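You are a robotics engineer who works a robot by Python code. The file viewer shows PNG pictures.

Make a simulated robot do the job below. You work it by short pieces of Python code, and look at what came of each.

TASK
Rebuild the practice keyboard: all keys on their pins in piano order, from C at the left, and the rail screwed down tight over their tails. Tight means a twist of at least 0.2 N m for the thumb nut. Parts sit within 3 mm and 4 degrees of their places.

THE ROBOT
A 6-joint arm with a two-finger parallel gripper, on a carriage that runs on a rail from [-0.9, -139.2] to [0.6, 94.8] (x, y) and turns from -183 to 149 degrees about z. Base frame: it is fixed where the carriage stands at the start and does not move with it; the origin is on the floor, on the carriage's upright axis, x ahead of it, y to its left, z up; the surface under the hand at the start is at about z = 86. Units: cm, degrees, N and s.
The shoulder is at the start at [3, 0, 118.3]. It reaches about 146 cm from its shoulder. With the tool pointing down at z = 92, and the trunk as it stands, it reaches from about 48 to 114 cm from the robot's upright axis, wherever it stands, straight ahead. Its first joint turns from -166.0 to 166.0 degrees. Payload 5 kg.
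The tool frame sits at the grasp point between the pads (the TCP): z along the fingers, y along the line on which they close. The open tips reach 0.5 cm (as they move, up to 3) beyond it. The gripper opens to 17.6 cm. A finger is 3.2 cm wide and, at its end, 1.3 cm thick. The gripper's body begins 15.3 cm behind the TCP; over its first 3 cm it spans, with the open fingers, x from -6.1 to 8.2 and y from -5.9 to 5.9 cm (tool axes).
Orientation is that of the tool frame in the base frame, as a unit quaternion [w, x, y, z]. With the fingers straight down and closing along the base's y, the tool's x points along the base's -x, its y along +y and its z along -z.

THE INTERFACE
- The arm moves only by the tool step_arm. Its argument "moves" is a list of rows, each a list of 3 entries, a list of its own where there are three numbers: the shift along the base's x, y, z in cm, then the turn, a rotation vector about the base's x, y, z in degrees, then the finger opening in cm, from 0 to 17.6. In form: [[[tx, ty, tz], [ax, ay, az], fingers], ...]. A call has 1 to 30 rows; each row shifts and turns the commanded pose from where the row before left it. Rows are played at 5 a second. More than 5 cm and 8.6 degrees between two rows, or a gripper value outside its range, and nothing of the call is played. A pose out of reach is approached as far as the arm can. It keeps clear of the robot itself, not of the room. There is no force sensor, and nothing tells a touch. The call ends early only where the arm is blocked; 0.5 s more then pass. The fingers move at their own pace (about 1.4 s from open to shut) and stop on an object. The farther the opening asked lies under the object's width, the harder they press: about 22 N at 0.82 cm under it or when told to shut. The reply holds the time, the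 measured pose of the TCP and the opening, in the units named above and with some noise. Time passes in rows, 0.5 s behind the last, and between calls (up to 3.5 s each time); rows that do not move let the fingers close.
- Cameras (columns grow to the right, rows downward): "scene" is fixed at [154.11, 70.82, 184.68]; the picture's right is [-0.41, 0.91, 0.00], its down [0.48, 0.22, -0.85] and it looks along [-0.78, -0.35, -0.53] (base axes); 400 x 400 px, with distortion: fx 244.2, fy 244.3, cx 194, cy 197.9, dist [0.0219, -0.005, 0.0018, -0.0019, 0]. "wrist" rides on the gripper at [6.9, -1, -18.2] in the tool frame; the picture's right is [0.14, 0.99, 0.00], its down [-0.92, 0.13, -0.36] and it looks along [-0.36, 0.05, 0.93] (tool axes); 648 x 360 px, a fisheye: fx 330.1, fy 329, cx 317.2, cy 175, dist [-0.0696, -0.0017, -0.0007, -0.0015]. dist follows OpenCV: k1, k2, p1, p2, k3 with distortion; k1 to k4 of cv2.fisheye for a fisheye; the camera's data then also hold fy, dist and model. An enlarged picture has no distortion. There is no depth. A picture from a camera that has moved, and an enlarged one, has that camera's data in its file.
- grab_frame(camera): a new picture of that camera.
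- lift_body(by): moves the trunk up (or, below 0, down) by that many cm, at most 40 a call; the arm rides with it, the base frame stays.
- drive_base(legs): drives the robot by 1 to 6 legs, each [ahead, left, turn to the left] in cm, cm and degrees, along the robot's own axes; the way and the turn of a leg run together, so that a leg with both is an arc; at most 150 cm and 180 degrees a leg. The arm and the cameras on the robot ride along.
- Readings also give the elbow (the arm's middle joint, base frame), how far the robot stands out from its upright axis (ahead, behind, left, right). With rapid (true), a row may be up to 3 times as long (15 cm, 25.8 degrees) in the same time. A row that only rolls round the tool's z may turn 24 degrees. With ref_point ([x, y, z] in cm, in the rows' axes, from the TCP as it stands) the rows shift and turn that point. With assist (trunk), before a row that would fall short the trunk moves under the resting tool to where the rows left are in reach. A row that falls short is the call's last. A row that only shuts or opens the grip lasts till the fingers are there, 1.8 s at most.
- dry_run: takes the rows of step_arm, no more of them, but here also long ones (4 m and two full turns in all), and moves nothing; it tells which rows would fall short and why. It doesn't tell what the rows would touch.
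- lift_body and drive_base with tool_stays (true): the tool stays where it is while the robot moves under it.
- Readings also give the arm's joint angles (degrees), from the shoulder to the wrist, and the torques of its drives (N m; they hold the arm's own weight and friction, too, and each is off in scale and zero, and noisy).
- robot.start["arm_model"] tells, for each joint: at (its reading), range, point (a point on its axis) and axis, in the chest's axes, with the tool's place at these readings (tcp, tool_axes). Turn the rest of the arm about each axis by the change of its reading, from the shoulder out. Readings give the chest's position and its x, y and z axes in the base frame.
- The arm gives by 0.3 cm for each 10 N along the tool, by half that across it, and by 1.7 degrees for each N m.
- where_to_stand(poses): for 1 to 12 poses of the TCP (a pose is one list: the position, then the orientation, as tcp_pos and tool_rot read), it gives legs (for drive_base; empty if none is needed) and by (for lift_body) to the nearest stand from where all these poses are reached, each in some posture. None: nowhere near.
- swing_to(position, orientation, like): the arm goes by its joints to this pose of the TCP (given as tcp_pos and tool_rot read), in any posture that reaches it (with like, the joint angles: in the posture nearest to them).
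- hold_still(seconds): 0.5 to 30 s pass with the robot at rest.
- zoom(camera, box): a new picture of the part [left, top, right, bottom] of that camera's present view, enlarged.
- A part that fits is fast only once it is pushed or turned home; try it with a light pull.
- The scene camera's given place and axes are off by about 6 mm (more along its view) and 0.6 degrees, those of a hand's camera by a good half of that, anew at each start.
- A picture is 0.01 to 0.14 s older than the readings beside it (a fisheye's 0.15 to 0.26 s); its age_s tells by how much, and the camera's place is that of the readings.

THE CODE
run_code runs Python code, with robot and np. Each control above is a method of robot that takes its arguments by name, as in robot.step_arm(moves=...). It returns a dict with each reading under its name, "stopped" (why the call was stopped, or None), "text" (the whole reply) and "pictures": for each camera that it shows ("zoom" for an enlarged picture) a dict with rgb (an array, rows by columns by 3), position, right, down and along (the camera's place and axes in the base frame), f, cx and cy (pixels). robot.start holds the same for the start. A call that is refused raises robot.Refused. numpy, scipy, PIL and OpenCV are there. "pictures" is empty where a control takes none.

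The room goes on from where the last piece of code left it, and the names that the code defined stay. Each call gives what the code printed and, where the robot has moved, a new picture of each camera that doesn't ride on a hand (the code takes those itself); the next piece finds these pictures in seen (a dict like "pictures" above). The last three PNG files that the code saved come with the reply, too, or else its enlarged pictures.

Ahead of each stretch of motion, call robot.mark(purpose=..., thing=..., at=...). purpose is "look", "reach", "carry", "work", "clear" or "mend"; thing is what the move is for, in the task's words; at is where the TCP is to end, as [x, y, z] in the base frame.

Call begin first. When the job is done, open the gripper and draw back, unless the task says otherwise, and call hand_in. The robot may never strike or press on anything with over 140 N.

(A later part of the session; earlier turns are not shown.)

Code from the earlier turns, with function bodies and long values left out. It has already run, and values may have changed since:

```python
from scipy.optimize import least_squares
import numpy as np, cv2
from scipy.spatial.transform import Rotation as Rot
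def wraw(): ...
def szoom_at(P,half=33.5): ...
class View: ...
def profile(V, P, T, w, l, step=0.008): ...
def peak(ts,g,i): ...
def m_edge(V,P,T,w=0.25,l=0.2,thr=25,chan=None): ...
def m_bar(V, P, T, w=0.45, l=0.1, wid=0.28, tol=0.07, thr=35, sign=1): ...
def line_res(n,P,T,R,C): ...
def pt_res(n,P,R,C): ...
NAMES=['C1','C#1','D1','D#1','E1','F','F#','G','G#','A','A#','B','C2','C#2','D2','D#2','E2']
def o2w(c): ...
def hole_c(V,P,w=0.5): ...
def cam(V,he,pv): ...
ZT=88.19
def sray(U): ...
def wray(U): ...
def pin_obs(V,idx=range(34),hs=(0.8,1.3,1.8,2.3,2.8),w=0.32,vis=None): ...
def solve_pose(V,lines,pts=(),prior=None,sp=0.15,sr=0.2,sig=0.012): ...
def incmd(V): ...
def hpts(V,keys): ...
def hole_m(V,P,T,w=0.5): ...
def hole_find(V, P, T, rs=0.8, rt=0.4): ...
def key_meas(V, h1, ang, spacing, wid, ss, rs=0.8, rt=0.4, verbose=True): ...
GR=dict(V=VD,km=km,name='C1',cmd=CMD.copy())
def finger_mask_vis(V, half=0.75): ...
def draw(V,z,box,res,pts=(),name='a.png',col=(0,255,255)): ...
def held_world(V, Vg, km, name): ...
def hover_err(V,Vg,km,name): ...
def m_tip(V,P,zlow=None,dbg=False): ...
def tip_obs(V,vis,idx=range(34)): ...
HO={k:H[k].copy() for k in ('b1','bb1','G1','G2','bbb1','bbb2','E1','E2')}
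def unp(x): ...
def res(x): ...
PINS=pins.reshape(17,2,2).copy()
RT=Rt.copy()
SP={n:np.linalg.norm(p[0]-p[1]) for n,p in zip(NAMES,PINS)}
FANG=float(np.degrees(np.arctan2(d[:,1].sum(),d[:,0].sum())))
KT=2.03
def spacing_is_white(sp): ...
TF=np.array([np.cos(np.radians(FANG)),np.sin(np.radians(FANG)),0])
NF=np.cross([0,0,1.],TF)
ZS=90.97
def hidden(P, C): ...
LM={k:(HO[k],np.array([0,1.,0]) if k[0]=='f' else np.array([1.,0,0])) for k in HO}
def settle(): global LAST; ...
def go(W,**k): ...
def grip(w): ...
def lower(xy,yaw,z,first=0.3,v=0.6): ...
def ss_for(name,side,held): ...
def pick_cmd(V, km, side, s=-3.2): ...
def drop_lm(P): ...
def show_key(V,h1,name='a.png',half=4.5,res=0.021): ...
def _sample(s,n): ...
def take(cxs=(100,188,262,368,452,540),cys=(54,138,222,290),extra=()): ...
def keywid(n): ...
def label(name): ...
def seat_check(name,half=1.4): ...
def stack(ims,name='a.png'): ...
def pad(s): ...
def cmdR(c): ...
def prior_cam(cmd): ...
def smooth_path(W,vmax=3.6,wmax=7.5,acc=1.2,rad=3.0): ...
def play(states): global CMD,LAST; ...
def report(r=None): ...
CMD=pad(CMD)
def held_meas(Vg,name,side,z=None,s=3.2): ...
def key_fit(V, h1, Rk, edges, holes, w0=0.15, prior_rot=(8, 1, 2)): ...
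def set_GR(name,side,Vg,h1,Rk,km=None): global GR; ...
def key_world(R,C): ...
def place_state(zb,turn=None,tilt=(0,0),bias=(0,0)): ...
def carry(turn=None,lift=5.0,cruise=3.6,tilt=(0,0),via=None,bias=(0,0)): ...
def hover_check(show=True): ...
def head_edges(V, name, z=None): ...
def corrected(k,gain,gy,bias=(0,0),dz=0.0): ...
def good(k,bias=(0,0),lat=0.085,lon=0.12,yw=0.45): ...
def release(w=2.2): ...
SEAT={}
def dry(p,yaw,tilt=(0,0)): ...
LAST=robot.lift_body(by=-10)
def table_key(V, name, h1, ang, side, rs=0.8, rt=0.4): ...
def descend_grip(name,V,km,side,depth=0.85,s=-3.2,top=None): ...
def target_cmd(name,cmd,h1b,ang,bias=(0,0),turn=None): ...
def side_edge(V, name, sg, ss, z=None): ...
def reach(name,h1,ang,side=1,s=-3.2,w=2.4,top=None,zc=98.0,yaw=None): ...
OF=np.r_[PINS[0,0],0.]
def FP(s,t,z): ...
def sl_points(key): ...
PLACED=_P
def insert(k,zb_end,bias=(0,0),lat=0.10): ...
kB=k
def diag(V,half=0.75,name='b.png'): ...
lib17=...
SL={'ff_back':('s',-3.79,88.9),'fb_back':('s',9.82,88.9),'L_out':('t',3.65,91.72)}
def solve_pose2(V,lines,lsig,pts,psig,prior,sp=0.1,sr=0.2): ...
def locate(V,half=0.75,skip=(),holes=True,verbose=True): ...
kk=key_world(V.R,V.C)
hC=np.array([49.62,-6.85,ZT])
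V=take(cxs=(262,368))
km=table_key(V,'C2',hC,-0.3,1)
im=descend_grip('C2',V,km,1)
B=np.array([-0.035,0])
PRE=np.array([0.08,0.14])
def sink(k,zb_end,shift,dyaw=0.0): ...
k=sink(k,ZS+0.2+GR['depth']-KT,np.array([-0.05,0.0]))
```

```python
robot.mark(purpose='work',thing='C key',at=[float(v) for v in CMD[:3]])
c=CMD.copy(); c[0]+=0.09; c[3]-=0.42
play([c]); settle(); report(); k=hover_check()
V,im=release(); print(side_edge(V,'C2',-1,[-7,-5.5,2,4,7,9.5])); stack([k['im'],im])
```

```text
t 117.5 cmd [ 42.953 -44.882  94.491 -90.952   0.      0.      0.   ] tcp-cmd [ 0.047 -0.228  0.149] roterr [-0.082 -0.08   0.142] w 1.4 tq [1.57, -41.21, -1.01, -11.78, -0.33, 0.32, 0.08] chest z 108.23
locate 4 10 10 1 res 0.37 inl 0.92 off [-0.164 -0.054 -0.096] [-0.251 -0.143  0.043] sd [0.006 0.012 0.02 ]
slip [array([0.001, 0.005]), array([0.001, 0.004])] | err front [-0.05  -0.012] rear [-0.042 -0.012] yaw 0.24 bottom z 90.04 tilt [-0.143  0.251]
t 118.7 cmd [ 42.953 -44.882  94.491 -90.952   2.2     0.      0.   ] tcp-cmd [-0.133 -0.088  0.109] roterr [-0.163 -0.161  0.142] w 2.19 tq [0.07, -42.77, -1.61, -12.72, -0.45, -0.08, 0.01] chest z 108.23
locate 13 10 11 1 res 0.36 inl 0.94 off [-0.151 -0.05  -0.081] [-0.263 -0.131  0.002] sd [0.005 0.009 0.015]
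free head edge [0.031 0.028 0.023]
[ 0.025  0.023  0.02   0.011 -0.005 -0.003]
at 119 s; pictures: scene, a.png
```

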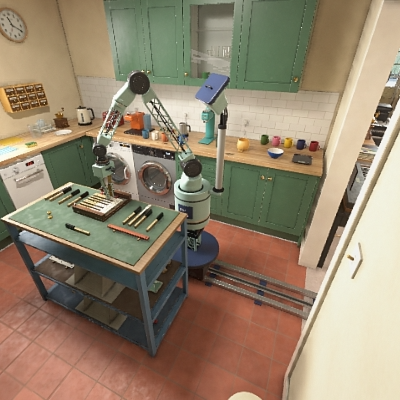

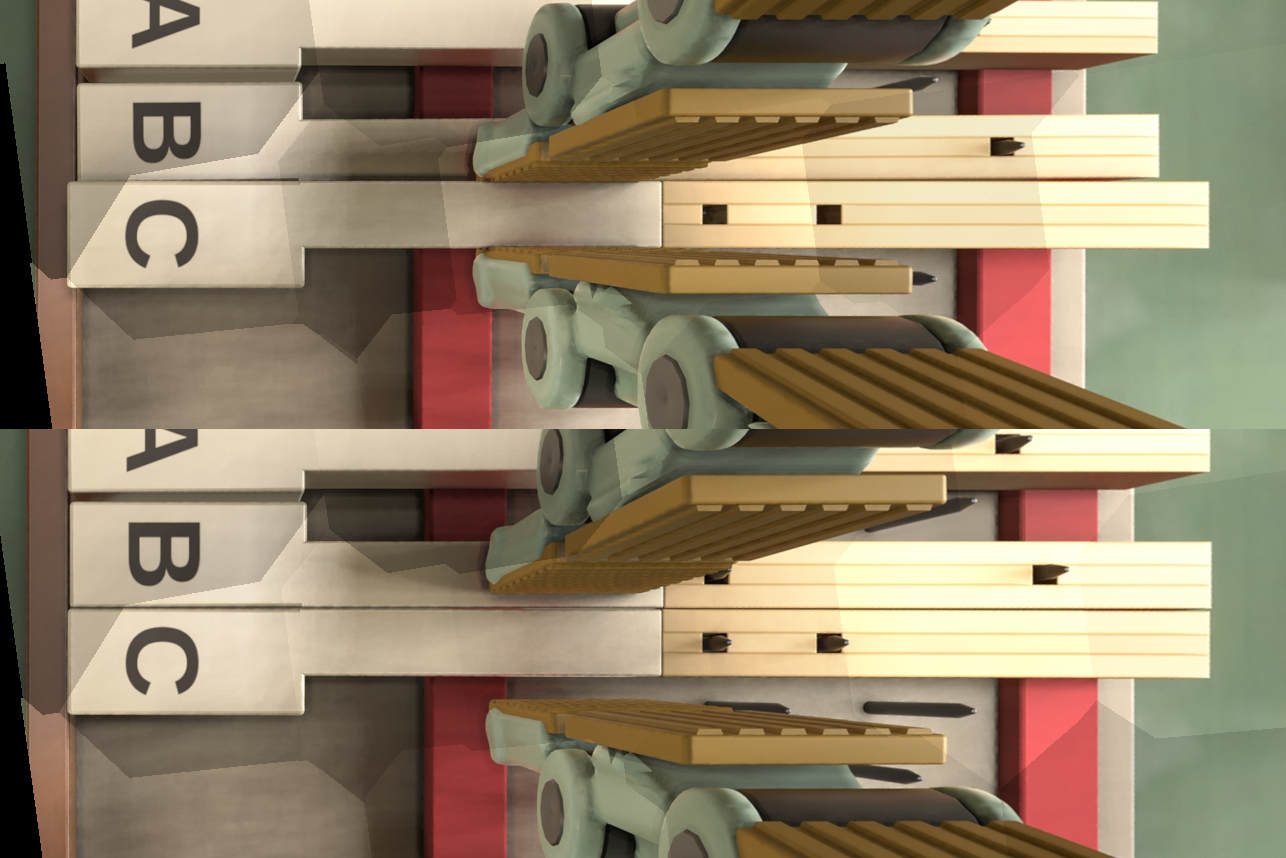

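```python
hD=np.array([49.62,-16.07,ZT])
reach('D2',hD,-0.22)
V=take(cxs=(262,368))
km=table_key(V,'D2',hD,-0.22,1)
assert km['inl']>0.85 and abs(km['sp']-SP['D2'])<0.08
im=descend_grip('D2',V,km,1)
assert 1.25<LAST['gripper_width']<1.5 and abs(GR['depth']-0.85)<0.2
YB=0.0; B=np.array([0.0,0]); PRE=np.array([0.08,0.14])
carry(bias=B+PRE)
k=hover_check(); stack([im,k['im']]); diag(k['V'])
```

```text
t 122.8 cmd [ 46.42  -16.058  93.17   -0.51    2.4     0.      0.   ] tcp-cmd [-0.11  -0.202  0.09 ] roterr [-0.228  0.23   0.052] w 2.39 tq [-0.81, -34.34, -1.82, -8.31, -0.15, 0.07, 0.21] chest z 108.23
camera z corr -0.041
key h1 [ 49.687 -16.06   88.19 ] ang -0.24 wid 1.351 sp 3.895 ends [-13.589  10.381] n 52 inl 1.00
pick corr [0.077 0.017] -0.018420494620187355 z 90.70568287239558
t 125.2 cmd [ 46.497 -16.041  90.706  -0.528   0.      0.      0.   ] tcp-cmd [-0.287 -0.109  0.044] roterr [-0.228  0.23   0.07 ] w 1.37 tq [0.6, -32.95, -1.52, -8.74, -0.49, 0.18, 0.05] chest z 108.23
camera z corr -0.002
key h1 [ 49.697 -16.056  88.19 ] ang -0.32 wid 1.350 sp 3.889 ends [-13.585  10.385] n 52 inl 1.00
depth 0.85 lateral in hand 0.008 along 3.21
t 129.2 cmd [ 40.224 -44.816  96.773 -91.187   0.      0.      0.   ] tcp-cmd [-0.044 -0.094  0.047] roterr [-0.322  0.165  0.215] w 1.37 tq [-0.57, -38.88, -2.88, -12.99, -0.25, -0.13, 0.03] chest z 108.23
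locate 5 8 11 1 res 0.28 inl 0.97 off [-0.152 -0.063 -0.129] [-0.411  0.053  0.198] sd [0.006 0.015 0.021]
slip [array([0.001, 0.003]), array([ 0.001, -0.001])] | err front [-0.055 -0.082] rear [-0.045 -0.083] yaw 0.20 bottom z 92.21 tilt [0.053 0.411]
ff_back []
fb_back []
L_out [-0.01 -0.01 -0.01 -0.01 -0.01 -0.01 -0.01 -0.01 -0.01 -0.01 -0.01 -0.01 -0.02 -0.02 -0.02 -0.02]
[('C1', 0, array([-0.027,  0.009])), ('C1', 1, array([0.003, 0.002])), ('D1', 0, array([ 0.002, -0.002])), ('D1', 1, array([ 0.002, -0.003])), ('E1', 0, array([ 0.007, -0.013])), ('E1', 1, array([ 0.002, -0.001])), ('F', 0, array([ 0.007, -0.008])), ('F', 1, array([ 0.002, -0.002])), ('G', 0, array([ 0.009, -0.001])), ('G', 1, array([-0.003,  0.005]))]
at 129 s; pictures: scene, a.png, b.png
```

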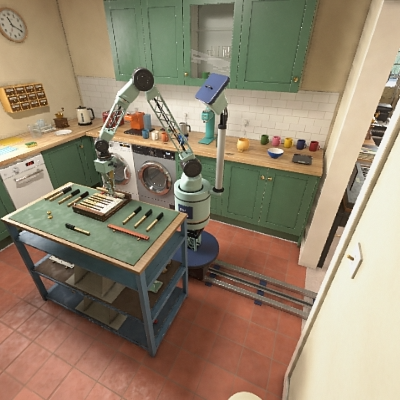

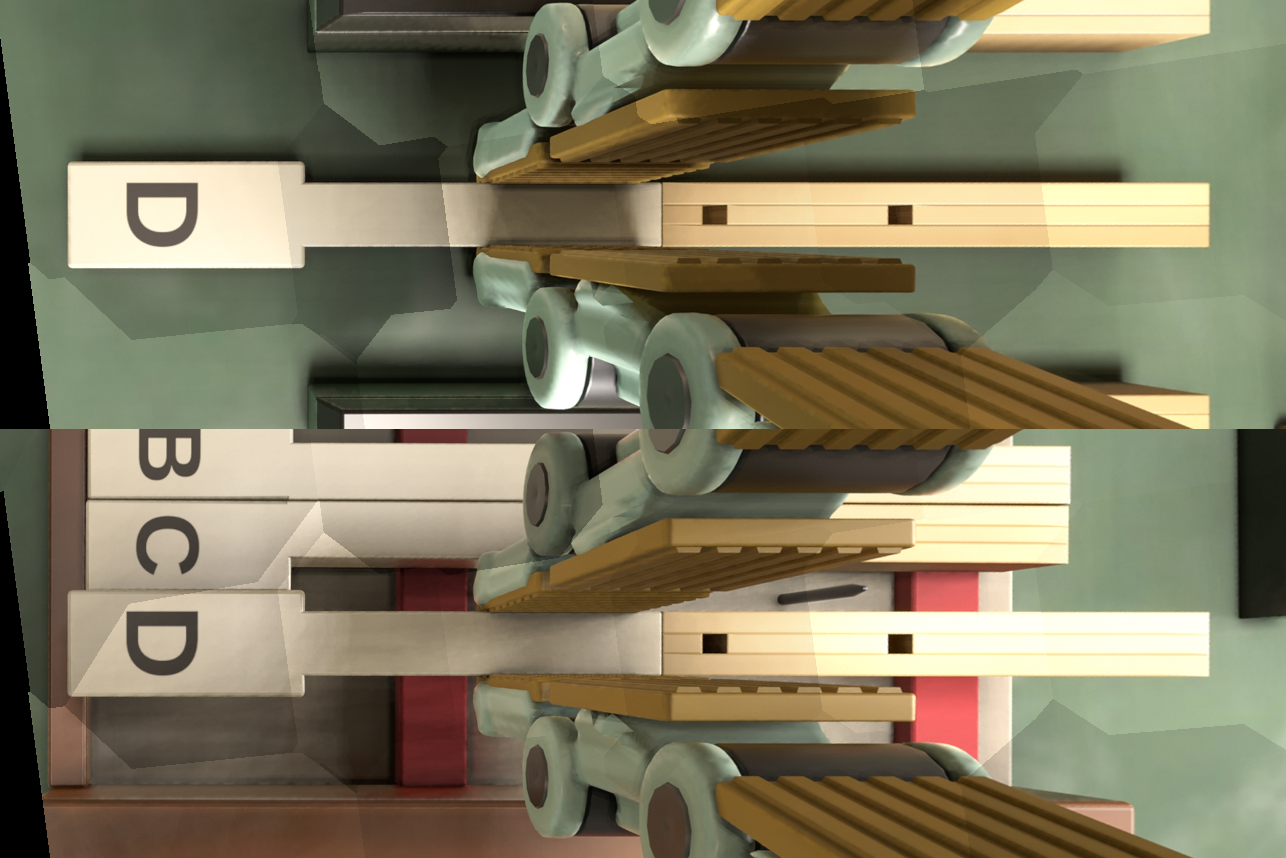

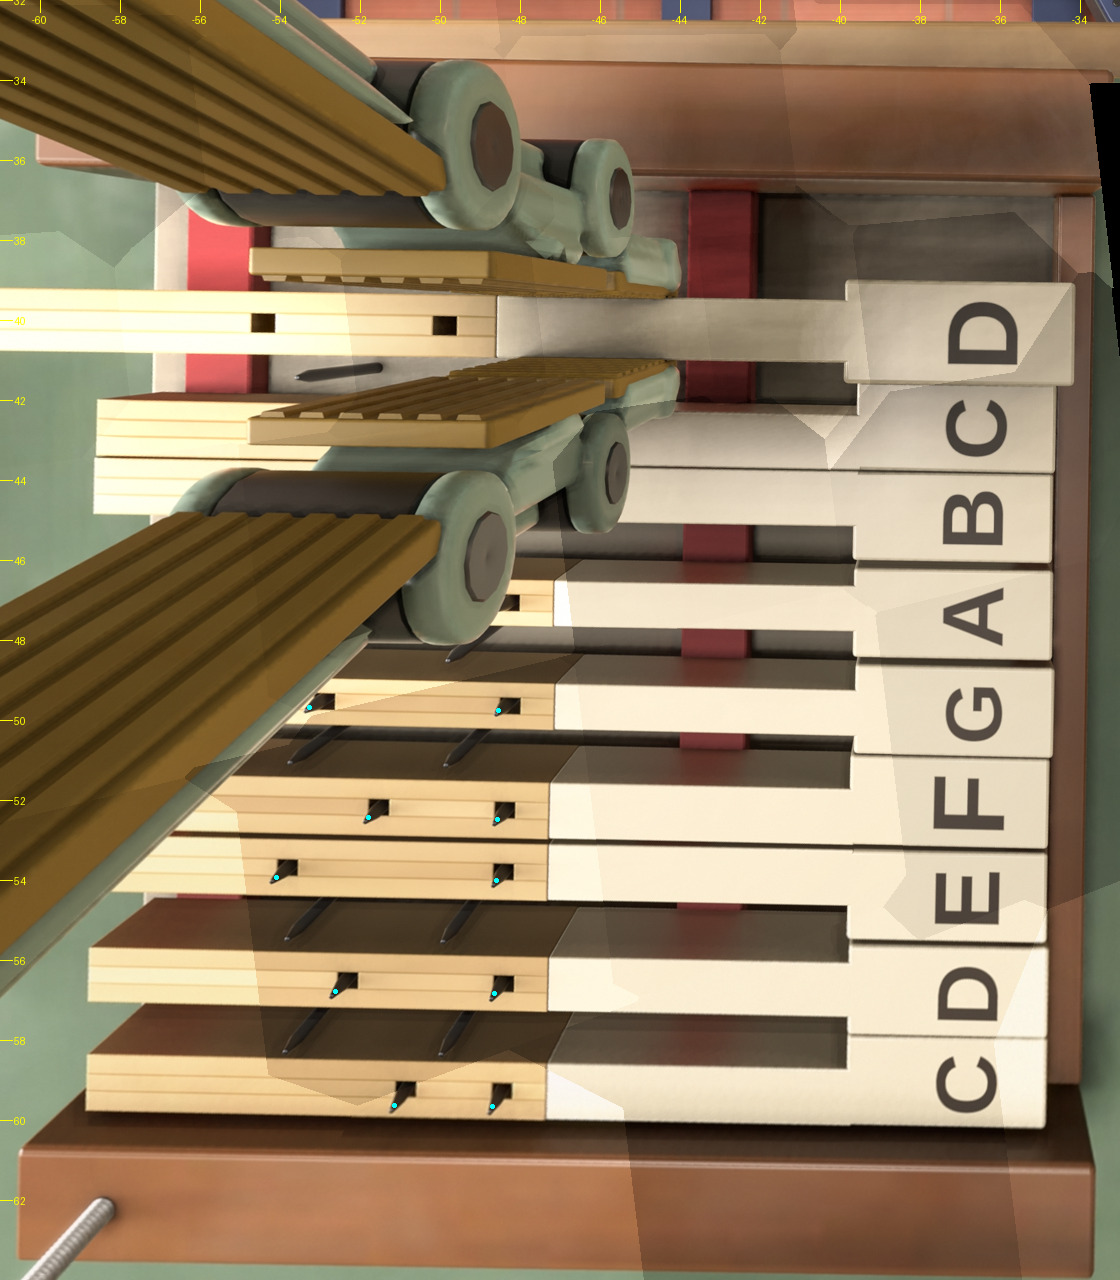

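```python
k=sink(k,ZS+0.2+GR['depth']-KT,np.array([0.04,0.06]))
assert k['slip']<0.04 and max(np.abs(np.r_[k['e1'],k['e2']]))<0.13 and abs(k['h1b'][2]-(ZS+0.2+GR['depth']-KT))<0.2
V,im=release(); print(side_edge(V,'D2',-1,[-7,-5.5,2,4,7,9.5])); stack([k['im'],im])
```

```text
t 131.1 cmd [ 40.264 -44.756  94.551 -91.187   0.      0.      0.   ] tcp-cmd [-0.164 -0.244  0.179] roterr [-0.16   0.164  0.215] w 1.37 tq [0.63, -39.72, -0.93, -13.27, -0.24, 0.12, 0.12] chest z 108.23
locate 5 8 12 1 res 0.28 inl 0.97 off [-0.199 -0.097 -0.078] [-0.351  0.053  0.239] sd [0.005 0.012 0.017]
slip [array([0.001, 0.002]), array([ 0.001, -0.002])] | err front [-0.055 -0.033] rear [-0.042 -0.033] yaw 0.24 bottom z 90.03 tilt [0.052 0.352]
t 132.1 cmd [ 40.264 -44.756  94.551 -91.187   2.2     0.      0.   ] tcp-cmd [-0.164 -0.244  0.179] roterr [-0.16   0.164  0.215] w 2.14 tq [0.17, -39.36, 0.92, -11.54, -0.07, -0.08, 0.07] chest z 108.23
locate 20 8 13 1 res 0.35 inl 0.98 off [-0.172 -0.085 -0.066] [-0.356  0.105  0.202] sd [0.003 0.009 0.015]
free head edge [-0.167 -0.141 -0.117]
[-0.074 -0.057  0.021  0.041  0.068  0.098]
at 132 s; pictures: scene, a.png
```

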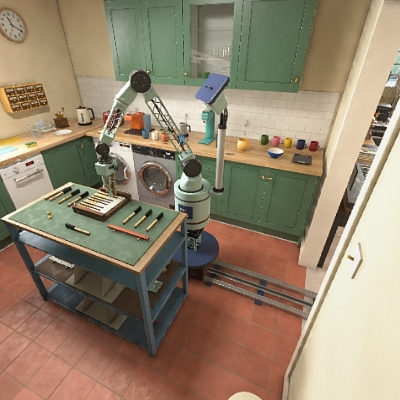

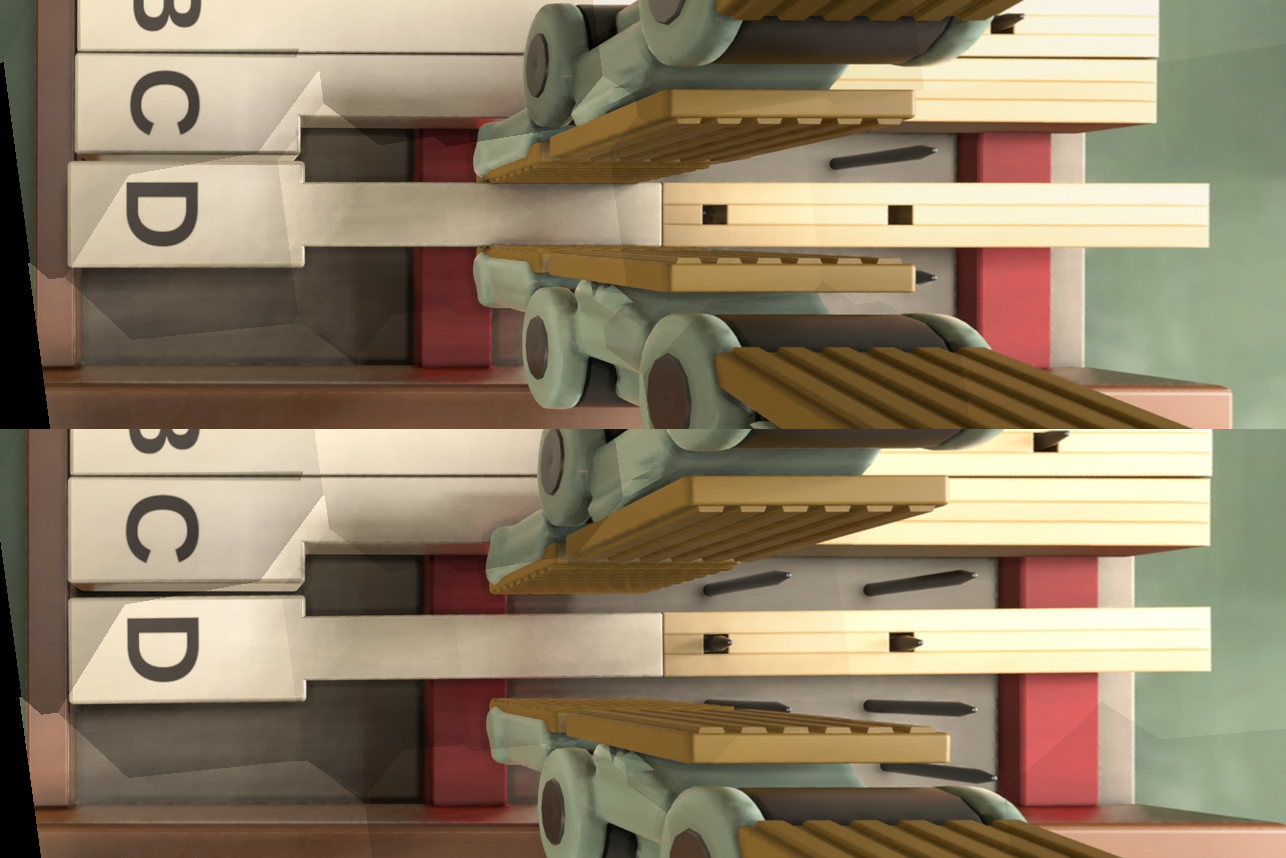

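```python
hE=HO['E1']+[0.08,0.17,0]
reach('E2',hE,-0.3)
V=take(cxs=(262,368))
km=table_key(V,'E2',hE,-0.3,1)
assert km['inl']>0.85 and abs(km['sp']-SP['E2'])<0.08
im=descend_grip('E2',V,km,1,depth=0.66)
assert 1.25<LAST['gripper_width']<1.5 and abs(GR['depth']-0.68)<0.17
YB=0.25; B=np.array([-0.01,0]); PRE=np.array([0.10,0.15])
carry(bias=B+PRE,cruise=4.2)
k=hover_check(); stack([im,k['im']]); diag(k['V'])
```

```text
t 136.0 cmd [ 45.942 -90.59   93.17   -0.59    2.4     0.      0.   ] tcp-cmd [-0.082 -0.26   0.22 ] roterr [ 0.228 -0.23   0.017] w 2.35 tq [-1.96, -74.26, -0.99, -20.17, -0.49, -0.02, 0.08] chest z 108.24
camera z corr 0.037
key h1 [ 49.127 -90.556  88.19 ] ang 0.12 wid 1.398 sp 5.384 ends [-13.613  10.357] n 52 inl 1.00
pick corr [-0.005  0.033] 0.4226165484919022 z 90.81786631555833
t 138.9 cmd [ 45.937 -90.557  90.818  -0.167   0.      0.      0.   ] tcp-cmd [-0.237 -0.353 -0.048] roterr [ 0.229 -0.23   0.167] w 1.41 tq [-0.32, -73.44, -1.48, -19.24, -0.39, 0.08, 0.24] chest z 108.23
camera z corr -0.013
key h1 [ 49.196 -90.57   88.19 ] ang -0.14 wid 1.409 sp 5.377 ends [-13.615  10.355] n 52 inl 1.00
depth 0.67 lateral in hand 0.001 along 3.27
t 143.1 cmd [ 37.441 -44.706  96.952 -90.755   0.      0.      0.   ] tcp-cmd [-0.111 -0.164  0.208] roterr [0.163 0.161 0.107] w 1.41 tq [0.3, -39.64, -0.82, -14.03, -0.24, -0.2, -0.09] chest z 108.23
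locate 5 8 12 1 res 0.19 inl 0.97 off [-0.047 -0.189 -0.011] [-0.084  0.14   0.143] sd [0.005 0.013 0.018]
slip [array([0.004, 0.008]), array([0.001, 0.013])] | err front [ 0.002 -0.071] rear [ 0.038 -0.071] yaw 0.39 bottom z 92.27 tilt [0.14  0.084]
ff_back []
fb_back []
L_out [0.   0.   0.   0.   0.01 0.01 0.01 0.01 0.01 0.01 0.01 0.01 0.01 0.01 0.   0.01]
[('C1', 0, array([-0.021,  0.006])), ('C1', 1, array([-0.006,  0.003])), ('D1', 0, array([-0.02 ,  0.011])), ('D1', 1, array([ 0.01 , -0.007])), ('E1', 0, array([ 0.008, -0.01 ])), ('E1', 1, array([ 0.004, -0.004])), ('F', 0, array([ 0.005, -0.004])), ('F', 1, array([ 0.001, -0.001])), ('G', 0, array([0.001, 0.004])), ('G', 1, array([-0.001, -0.002])), ('A', 0, array([ 0.002, -0.   ]))]
at 143 s; pictures: scene, a.png, b.png
```

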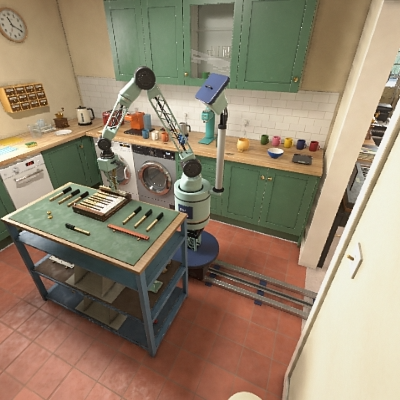

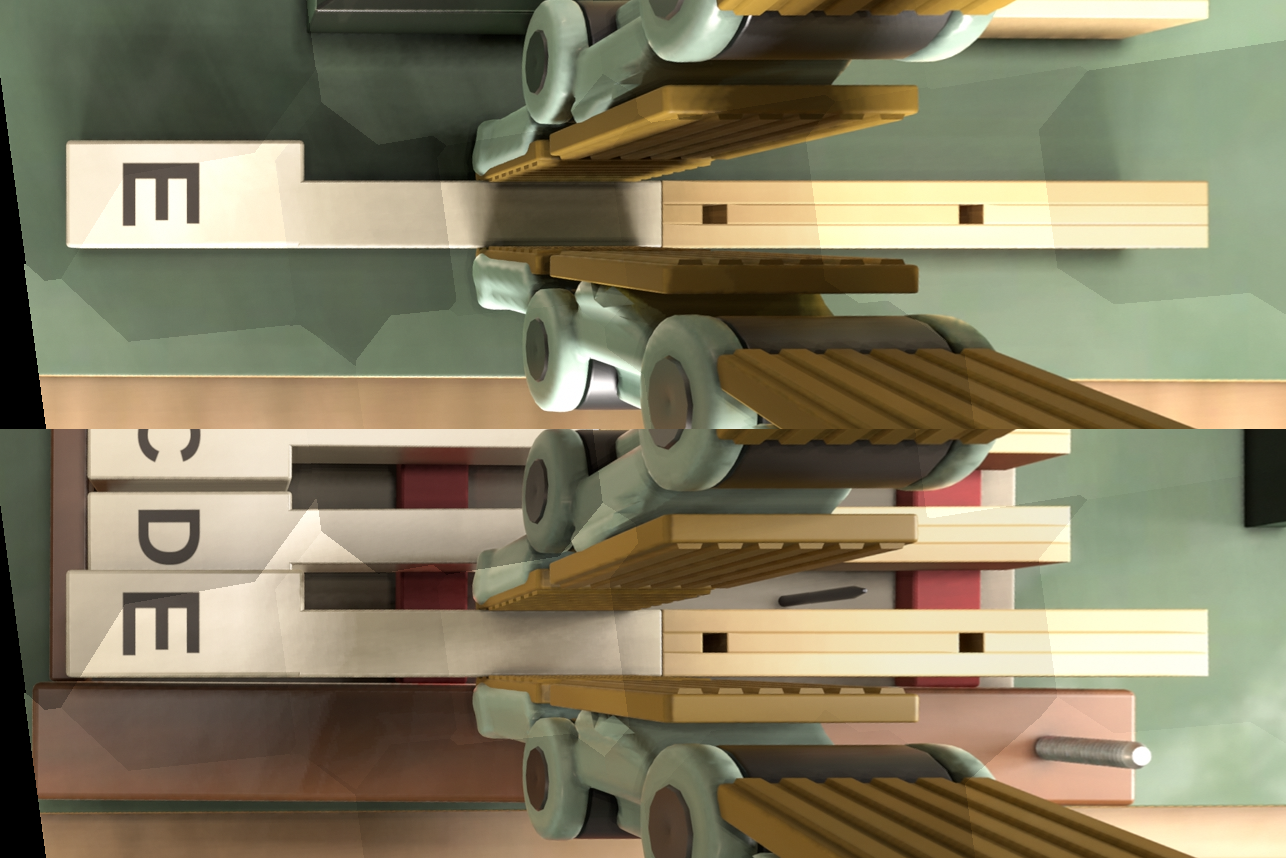

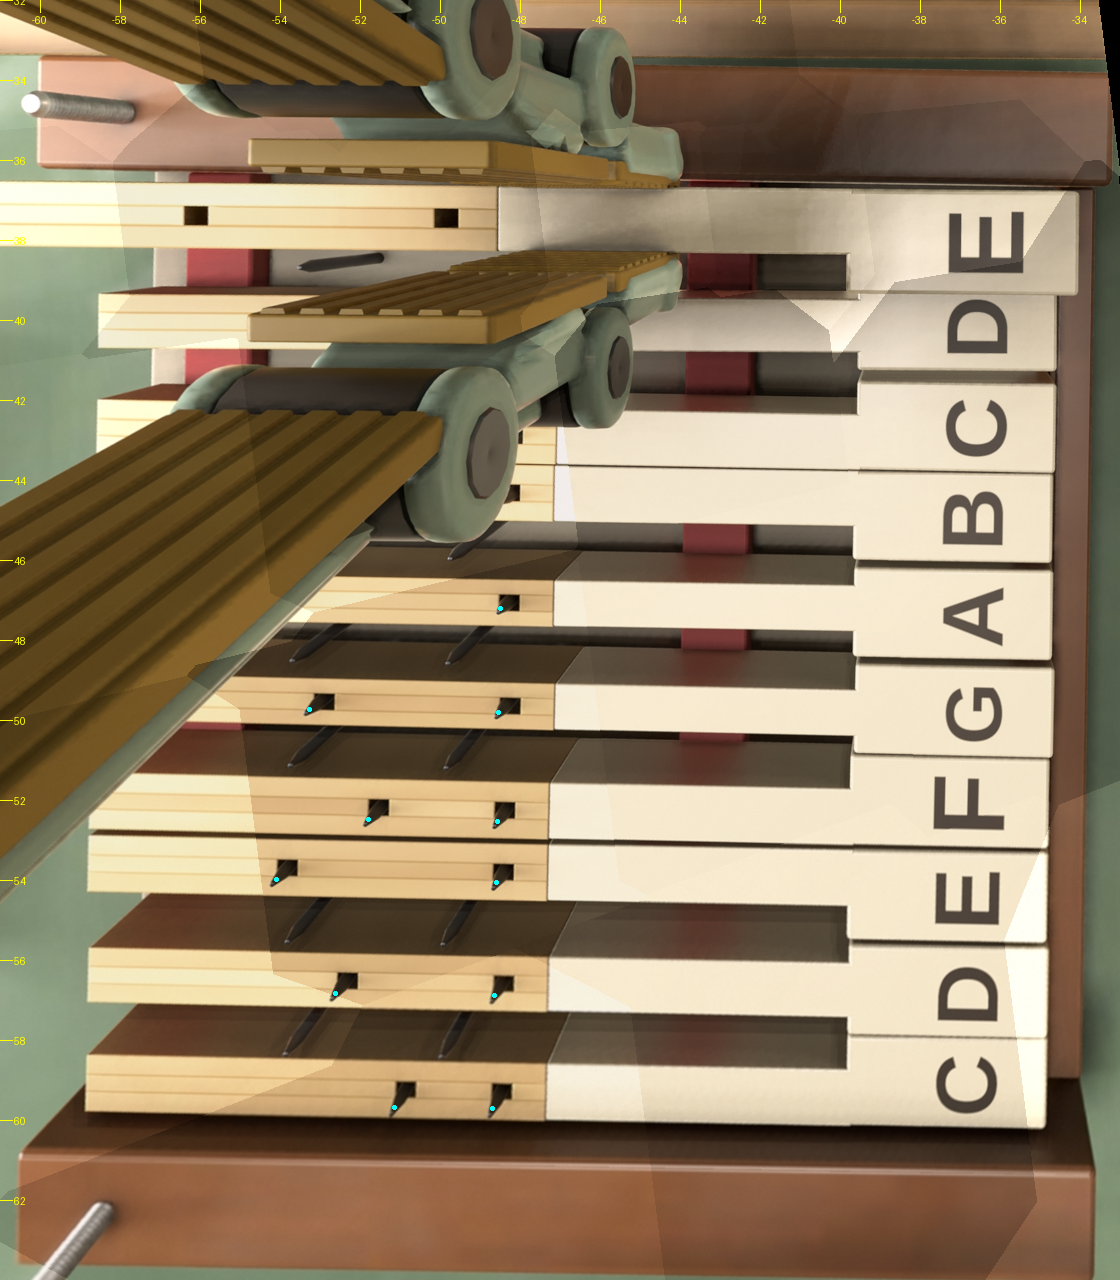

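```python
zb=91.72+0.17+GR['depth']-KT
k=sink(k,zb,np.array([-0.025,0.06])); stack([k['im']])
assert k['slip']<0.04 and max(np.abs(np.r_[k['e1'],k['e2']]))<0.13 and abs(k['h1b'][2]-zb)<0.2
V,im=release(); stack([k['im'],im])
```

```text
t 144.8 cmd [ 37.416 -44.646  95.212 -90.755   0.      0.      0.   ] tcp-cmd [-0.096 -0.284  0.128] roterr [0.163 0.161 0.107] w 1.41 tq [0.44, -39.64, -1.59, -12.0, -0.47, 0.05, -0.21] chest z 108.23
locate 5 8 11 1 res 0.30 inl 0.97 off [-0.087 -0.208 -0.012] [-0.079  0.143  0.188] sd [0.005 0.013 0.019]
slip [array([0.004, 0.009]), array([0.001, 0.015])] | err front [-0.056 -0.027] rear [-0.016 -0.027] yaw 0.44 bottom z 90.53 tilt [0.143 0.079]
t 145.8 cmd [ 37.416 -44.646  95.212 -90.755   2.2     0.      0.   ] tcp-cmd [-0.106 -0.284  0.148] roterr [0.002 0.324 0.107] w 2.19 tq [0.56, -39.86, -1.35, -11.56, -0.33, -0.05, -0.05] chest z 108.23
locate 13 8 12 1 res 0.39 inl 0.96 off [-0.073 -0.208  0.01 ] [-0.092  0.184  0.171] sd [0.003 0.013 0.019]
free head edge [-0.211 -0.208 -0.207]
at 146 s; pictures: scene, a.png
```

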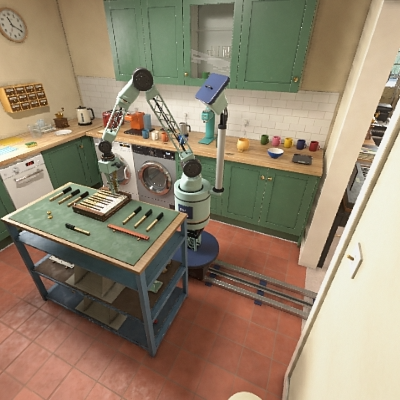

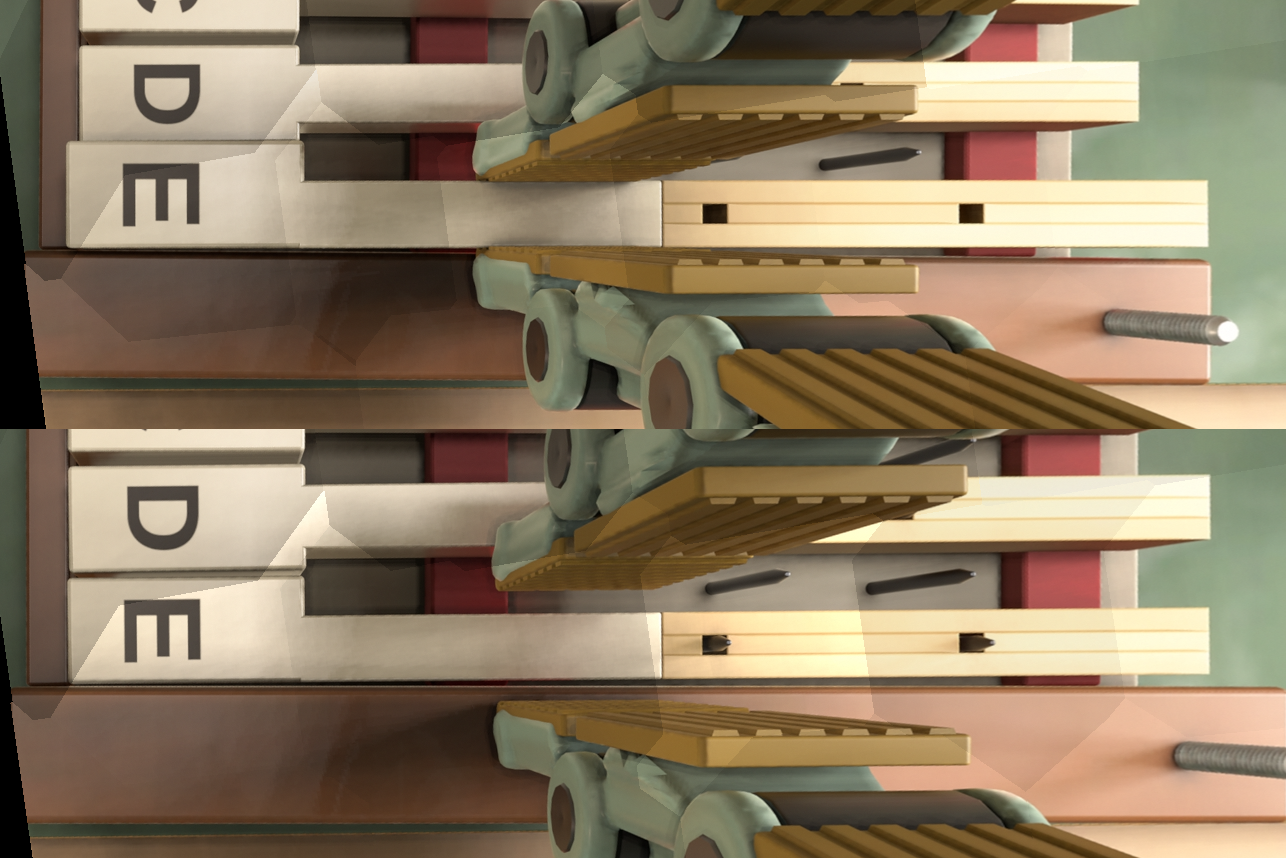

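```python
lib18='''
WID={'C':1.402,'D':1.35,'E':1.402,'F':1.402,'G':1.16,'A':1.16,'B':1.402}
def keywid(n): return 1.2 if '#' in n else WID[n[0]]
def white_pose(name,views):
    o=np.r_[PINS[NAMES.index(name),0],ZS]; E=[]
    for V,half in views:
        fv=finger_mask_vis(V,half)
        for s in list(np.arange(-8.0,-1.5,0.7))+list(np.arange(-0.6,10,0.8)):
            for sg in(-1,1):
                if (name[0] in 'EB' and sg<0 and name!='E2') or (name in('F','C2') and sg>0) or (name=='E2' and sg<0) or (name=='C1' and sg>0): continue
                P=o+TF*s+NF*sg*keywid(name)/2
                if not fv(P): continue
                m=m_edge(V,P,TF,w=0.22,l=0.2,thr=20)
                if m is not None: E.append((s,(V.back(m,ZS)-P)@NF))
    E=np.array(E)
    if len(E)<5: return None
    f=lambda x:(E[:,1]-x[0]-x[1]*E[:,0])/0.015
    r=least_squares(f,[0,0],loss='soft_l1'); r=least_squares(f,r.x,loss='cauchy')
    return r.x[0],r.x[1],len(E),np.mean(np.abs(r.fun)<2.5),E[:,0].min(),E[:,0].max()
def slot(name):
    # best lateral offset and yaw for a black key between its neighbours, and the least gap
    i=NAMES.index(name); L,R=NAMES[i-1],NAMES[i+1]; o=PINS[i,0]; g=[]
    for s in(-9.6,9.2):
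        e=[]
        for n,sg in((L,-1),(R,1)):
            p=PINS[NAMES.index(n),0]; sw=s+(o-p)@TF[:2]
            e.append((p-o)@NF[:2]+sg*keywid(n)/2+WP[n][0]+WP[n][1]*sw)
        g.append(((e[0]+e[1])/2,(e[0]-e[1]-1.2)/2))
    yaw=(g[1][0]-g[0][0])/18.8
    return dict(mid=g[0][0]+yaw*11.5,yaw=np.degrees(yaw),gap_front=g[0][1],gap_back=g[1][1])
'''
open('lib18.py','w').write(lib18); exec(lib18)
WP={}
for n in NAMES:
    if '#' in n: continue
    vs=[(SEAT['E2'],1.2),(k['V'],0.75)] if n not in('B','C2','D2','E2') else [(SEAT['E2'],1.2),(SEAT['D2'],1.2),(SEAT['C2'],1.2)][:{'B':3,'C2':3,'D2':2,'E2':1}[n]]
    r=white_pose(n,vs)
    if n in('C2','D2','E2'):
        _f=finger_mask_vis; finger_mask_vis=lambda V,h:(lambda P:not(-6.0<(P-np.r_[PINS[NAMES.index(n),0],ZS])@TF<-0.5)); r=white_pose(n,[(SEAT[n],1.2)]); finger_mask_vis=_f
    WP[n]=r; print(n,'off %.3f yaw %.2f'%(r[0],np.degrees(r[1])),r[2:])
for n in NAMES:
    if '#' in n: print(n,{a:round(float(b),3) for a,b in slot(n).items()})
```

```text
C1 off -0.033 yaw -0.14 (48, np.float64(1.0), np.float64(-8.0), np.float64(9.8))
D1 off 0.057 yaw -0.11 (96, np.float64(1.0), np.float64(-8.0), np.float64(9.8))
E1 off 0.035 yaw -0.02 (48, np.float64(1.0), np.float64(-8.0), np.float64(9.8))
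F off -0.011 yaw -0.22 (45, np.float64(1.0), np.float64(-8.0), np.float64(9.000000000000002))
G off 0.059 yaw -0.21 (80, np.float64(1.0), np.float64(-8.0), np.float64(7.4))
A off 0.030 yaw 0.06 (68, np.float64(1.0), np.float64(-8.0), np.float64(5.000000000000001))
B off -0.049 yaw 0.11 (22, np.float64(0.8181818181818182), np.float64(-8.0), np.float64(2.6))
C2 off 0.017 yaw -0.12 (16, np.float64(1.0), np.float64(-8.0), np.float64(9.8))
D2 off -0.005 yaw 0.60 (32, np.float64(1.0), np.float64(-8.0), np.float64(9.8))
E2 off -0.033 yaw 0.53 (16, np.float64(1.0), np.float64(-8.0), np.float64(9.8))
C#1 {'mid': 0.006, 'yaw': -0.124, 'gap_front': 0.056, 'gap_back': 0.051}
D#1 {'mid': 0.044, 'yaw': -0.066, 'gap_front': 0.115, 'gap_back': 0.101}
F# {'mid': 0.014, 'yaw': -0.215, 'gap_front': 0.061, 'gap_back': 0.061}
G# {'mid': 0.039, 'yaw': -0.078, 'gap_front': 0.128, 'gap_back': 0.083}
A# {'mid': -0.008, 'yaw': 0.085, 'gap_front': 0.137, 'gap_back': 0.128}
C#2 {'mid': 0.017, 'yaw': 0.241, 'gap_front': 0.163, 'gap_back': 0.045}
D#2 {'mid': 0.011, 'yaw': 0.564, 'gap_front': 0.107, 'gap_back': 0.119}
at 146 s; pictures: none, as the robot has not moved
```

```python
CAP=1.18
hb=np.array([50.86,-20.47,ZT])
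reach('A#',hb,-0.22,s=-4.0,w=2.2,top=ZT+CAP)
V=take(cxs=(262,368))
km=table_key(V,'A#',hb,-0.22,1)
stack([show_key(V,(km['h1'],km['T']),None),show_key(V,(km['h1']+[0,0,CAP],km['T']),None)])
```

```text
t 149.6 cmd [ 46.86  -20.455  94.35   -0.51    2.2     0.      0.   ] tcp-cmd [-0.07  -0.295  0.12 ] roterr [-0.114  0.115  0.052] w 2.19 tq [0.66, -30.94, -1.83, -11.21, -0.21, 0.07, 0.04] chest z 108.23
camera z corr 0.010
key h1 [ 50.801 -20.327  88.19 ] ang -0.34 wid 1.211 sp 3.803 ends [-9.574  9.2  ] n 40 inl 1.00
at 150 s; pictures: scene, a.png
```

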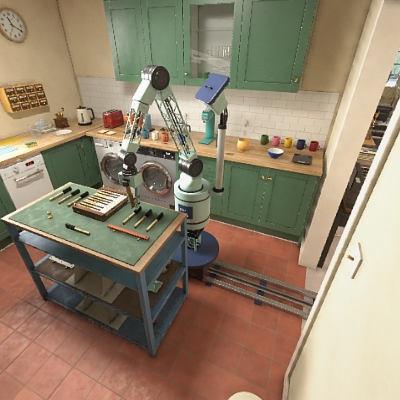

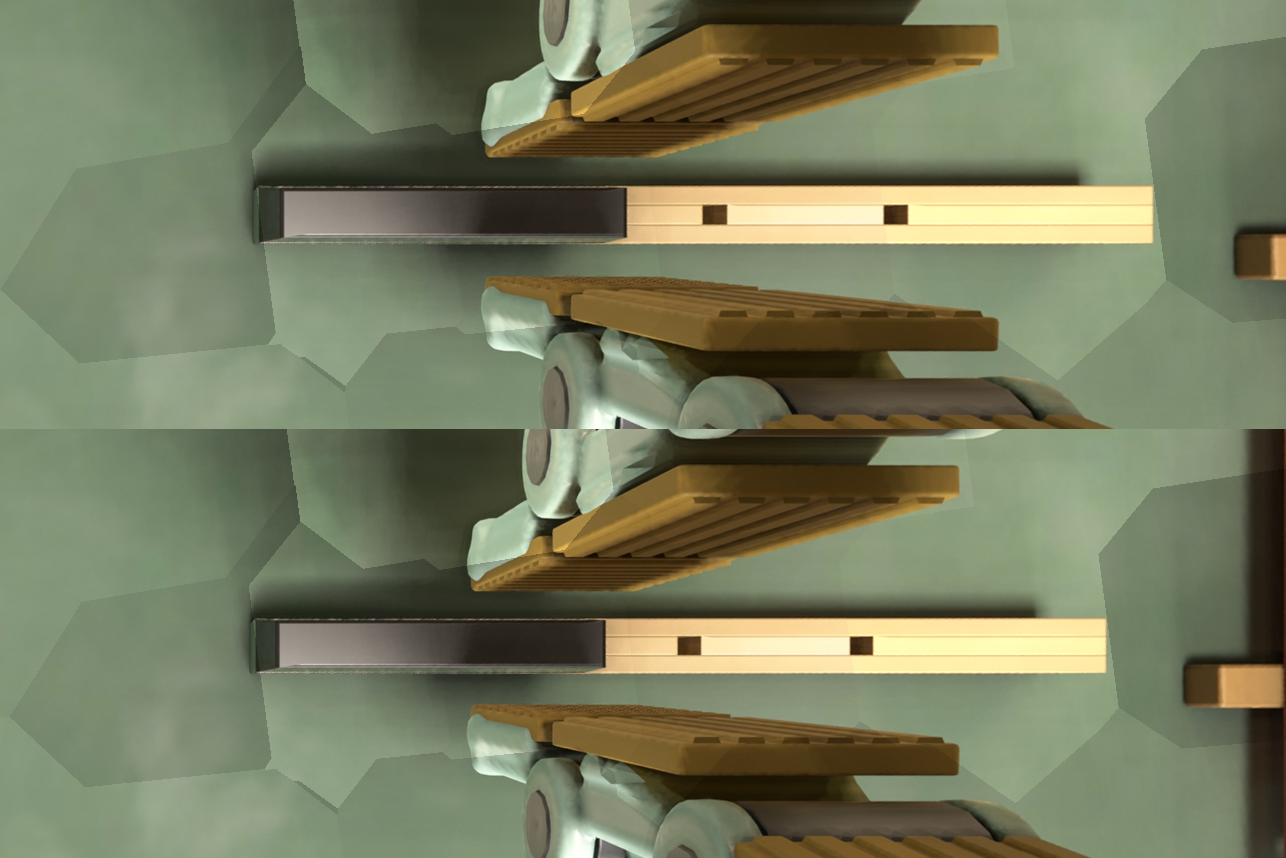

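```python
def end_slant(V,km,s_end):
    T=km['T'];N=np.cross([0,0,1.],T); E=[]
    for t in np.linspace(-0.42,0.42,9):
        m=m_edge(V,km['h1']+T*s_end+N*t,N,w=0.12,l=0.06,thr=14)
        if m is not None: E.append((t,(V.back(m,ZT)-km['h1'])@T))
    E=np.array(E); a=np.polyfit(E[:,0],E[:,1],1)[0]
    d=km['h1']+T*s_end-V.C
    return np.degrees(a/((d@T)/-d[2]))
print('roll before',end_slant(V,km,9.2))
Vpre,kpre=V,km
im=descend_grip('A#',V,km,1,depth=0.9,s=-4.0,top=ZT+CAP)
print('roll after',end_slant(GR['V'],GR['km'],9.2))
stack([im,show_key(GR['V'],(GR['h1']+[0,0,CAP],GR['km']['T']),None)])
```

```text
roll before 0.1409789600804242
pick corr [-0.048  0.157] -0.11773273774383597 z 91.78524157362456
t 152.2 cmd [ 46.812 -20.297  91.785  -0.628   0.      0.      0.   ] tcp-cmd [-0.062 -0.213  0.115] roterr [-0.114  0.115  0.169] w 1.13 tq [1.21, -34.42, -1.61, -9.08, -0.59, -0.13, 0.26] chest z 108.23
camera z corr -0.008
key h1 [ 50.812 -20.333  88.19 ] ang -0.48 wid 1.219 sp 3.794 ends [-9.577  9.2  ] n 40 inl 0.93
depth 0.91 lateral in hand 0.004 along 4.01
roll after -0.6670644747594451
at 152 s; pictures: scene, a.png
```

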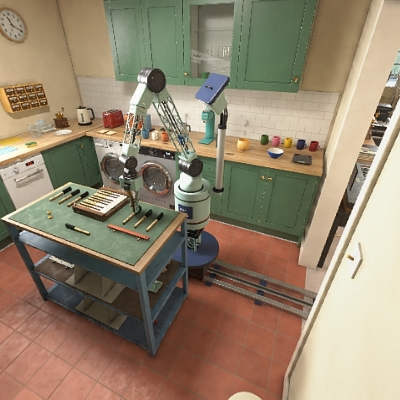

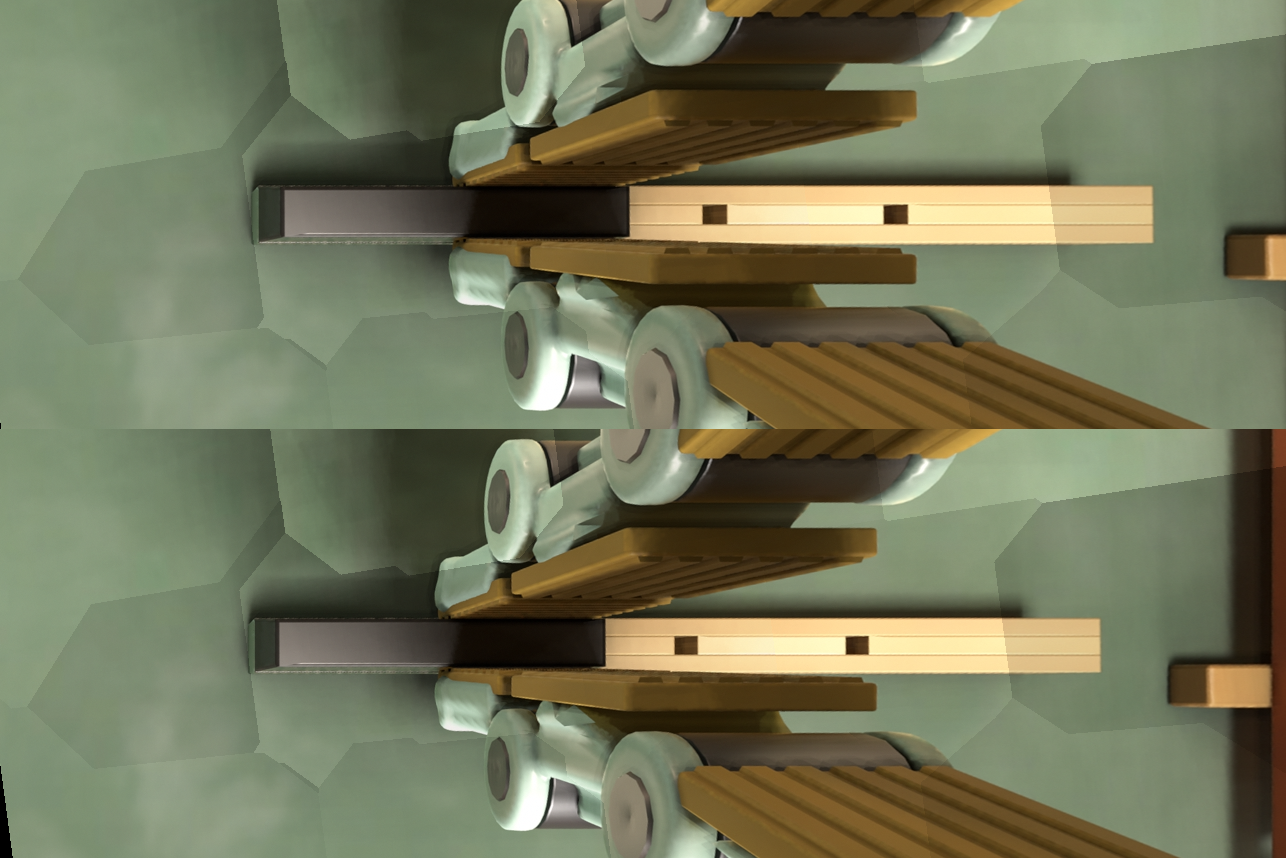

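```python
lib19='''
def margins(k,name):
    sl=slot(name); mid=(k['e1'][0]+k['e2'][0])/2-sl['mid']; dy=np.radians(k['ey']-sl['yaw'])
    f=mid-11.5*dy; b=mid+7.3*dy
    print('slot: front off %.3f of %.3f, back off %.3f of %.3f'%(f,sl['gap_front'],b,sl['gap_back'])); return f,b,sl
def sink_black(k,zb_end,shift,dyaw=0.0,zstop=None):
    zb0=k['h1b'][2]; t0=CMD[5]; base=place_state(zb0,None,(t0,0)); off=CMD-base; off[:2]+=shift; off[3]+=dyaw; S=[]
    z1=zb0-0.25; zs=[z1]+list(np.linspace(z1,zb_end,int(np.ceil((z1-zb_end)/0.55))+1)[1:])
    for zb in zs:
        t=t0*np.clip((zb-89.85)/(90.55-89.85),0,1); S.append(place_state(zb,None,(t,0))+off)
    play(S); settle(); report()
    return hover_check()
'''
open('lib19.py','w').write(lib19); exec(lib19)
sl=slot('A#'); YB=sl['yaw']-0.15; B=np.array([sl['mid'],0]); PRE=np.array([0.08,0.16])
carry(bias=B+PRE,tilt=(-1.2,0))
k=hover_check(); margins(k,'A#'); stack([k['im']]); diag(k['V'])
```

```text
t 156.2 cmd [ 45.887 -45.179  97.812 -91.195   0.     -1.2     0.   ] tcp-cmd [-0.027 -0.261  0.078] roterr [-0.096  0.011 -0.264] w 1.13 tq [-0.89, -43.31, -1.34, -15.48, -0.3, -0.1, 0.01] chest z 108.23
locate 5 9 11 2 res 0.46 inl 0.95 off [-0.121 -0.081 -0.041] [-0.272  0.005 -0.274] sd [0.007 0.007 0.011]
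slip [array([0.001, 0.001]), array([ 0.002, -0.002])] | err front [-0.105 -0.035] rear [-0.126 -0.033] yaw -0.34 bottom z 92.28 tilt [0.011 1.472]
slot: front off -0.022 of 0.137, back off -0.161 of 0.128
ff_back [-0.01]
fb_back []
L_out [-0.02 -0.02 -0.02 -0.01 -0.02 -0.02 -0.02 -0.02 -0.01 -0.01 -0.   -0.   -0.   -0.   -0.   -0.  ]
[('C1', 0, array([-0.003, -0.002])), ('C1', 1, array([0.001, 0.004])), ('D1', 0, array([-0.001,  0.005])), ('D1', 1, array([-0.002,  0.007])), ('E2', 0, array([-0.006, -0.009])), ('E2', 1, array([0.002, 0.011]))]
at 156 s; pictures: scene, a.png, b.png
```

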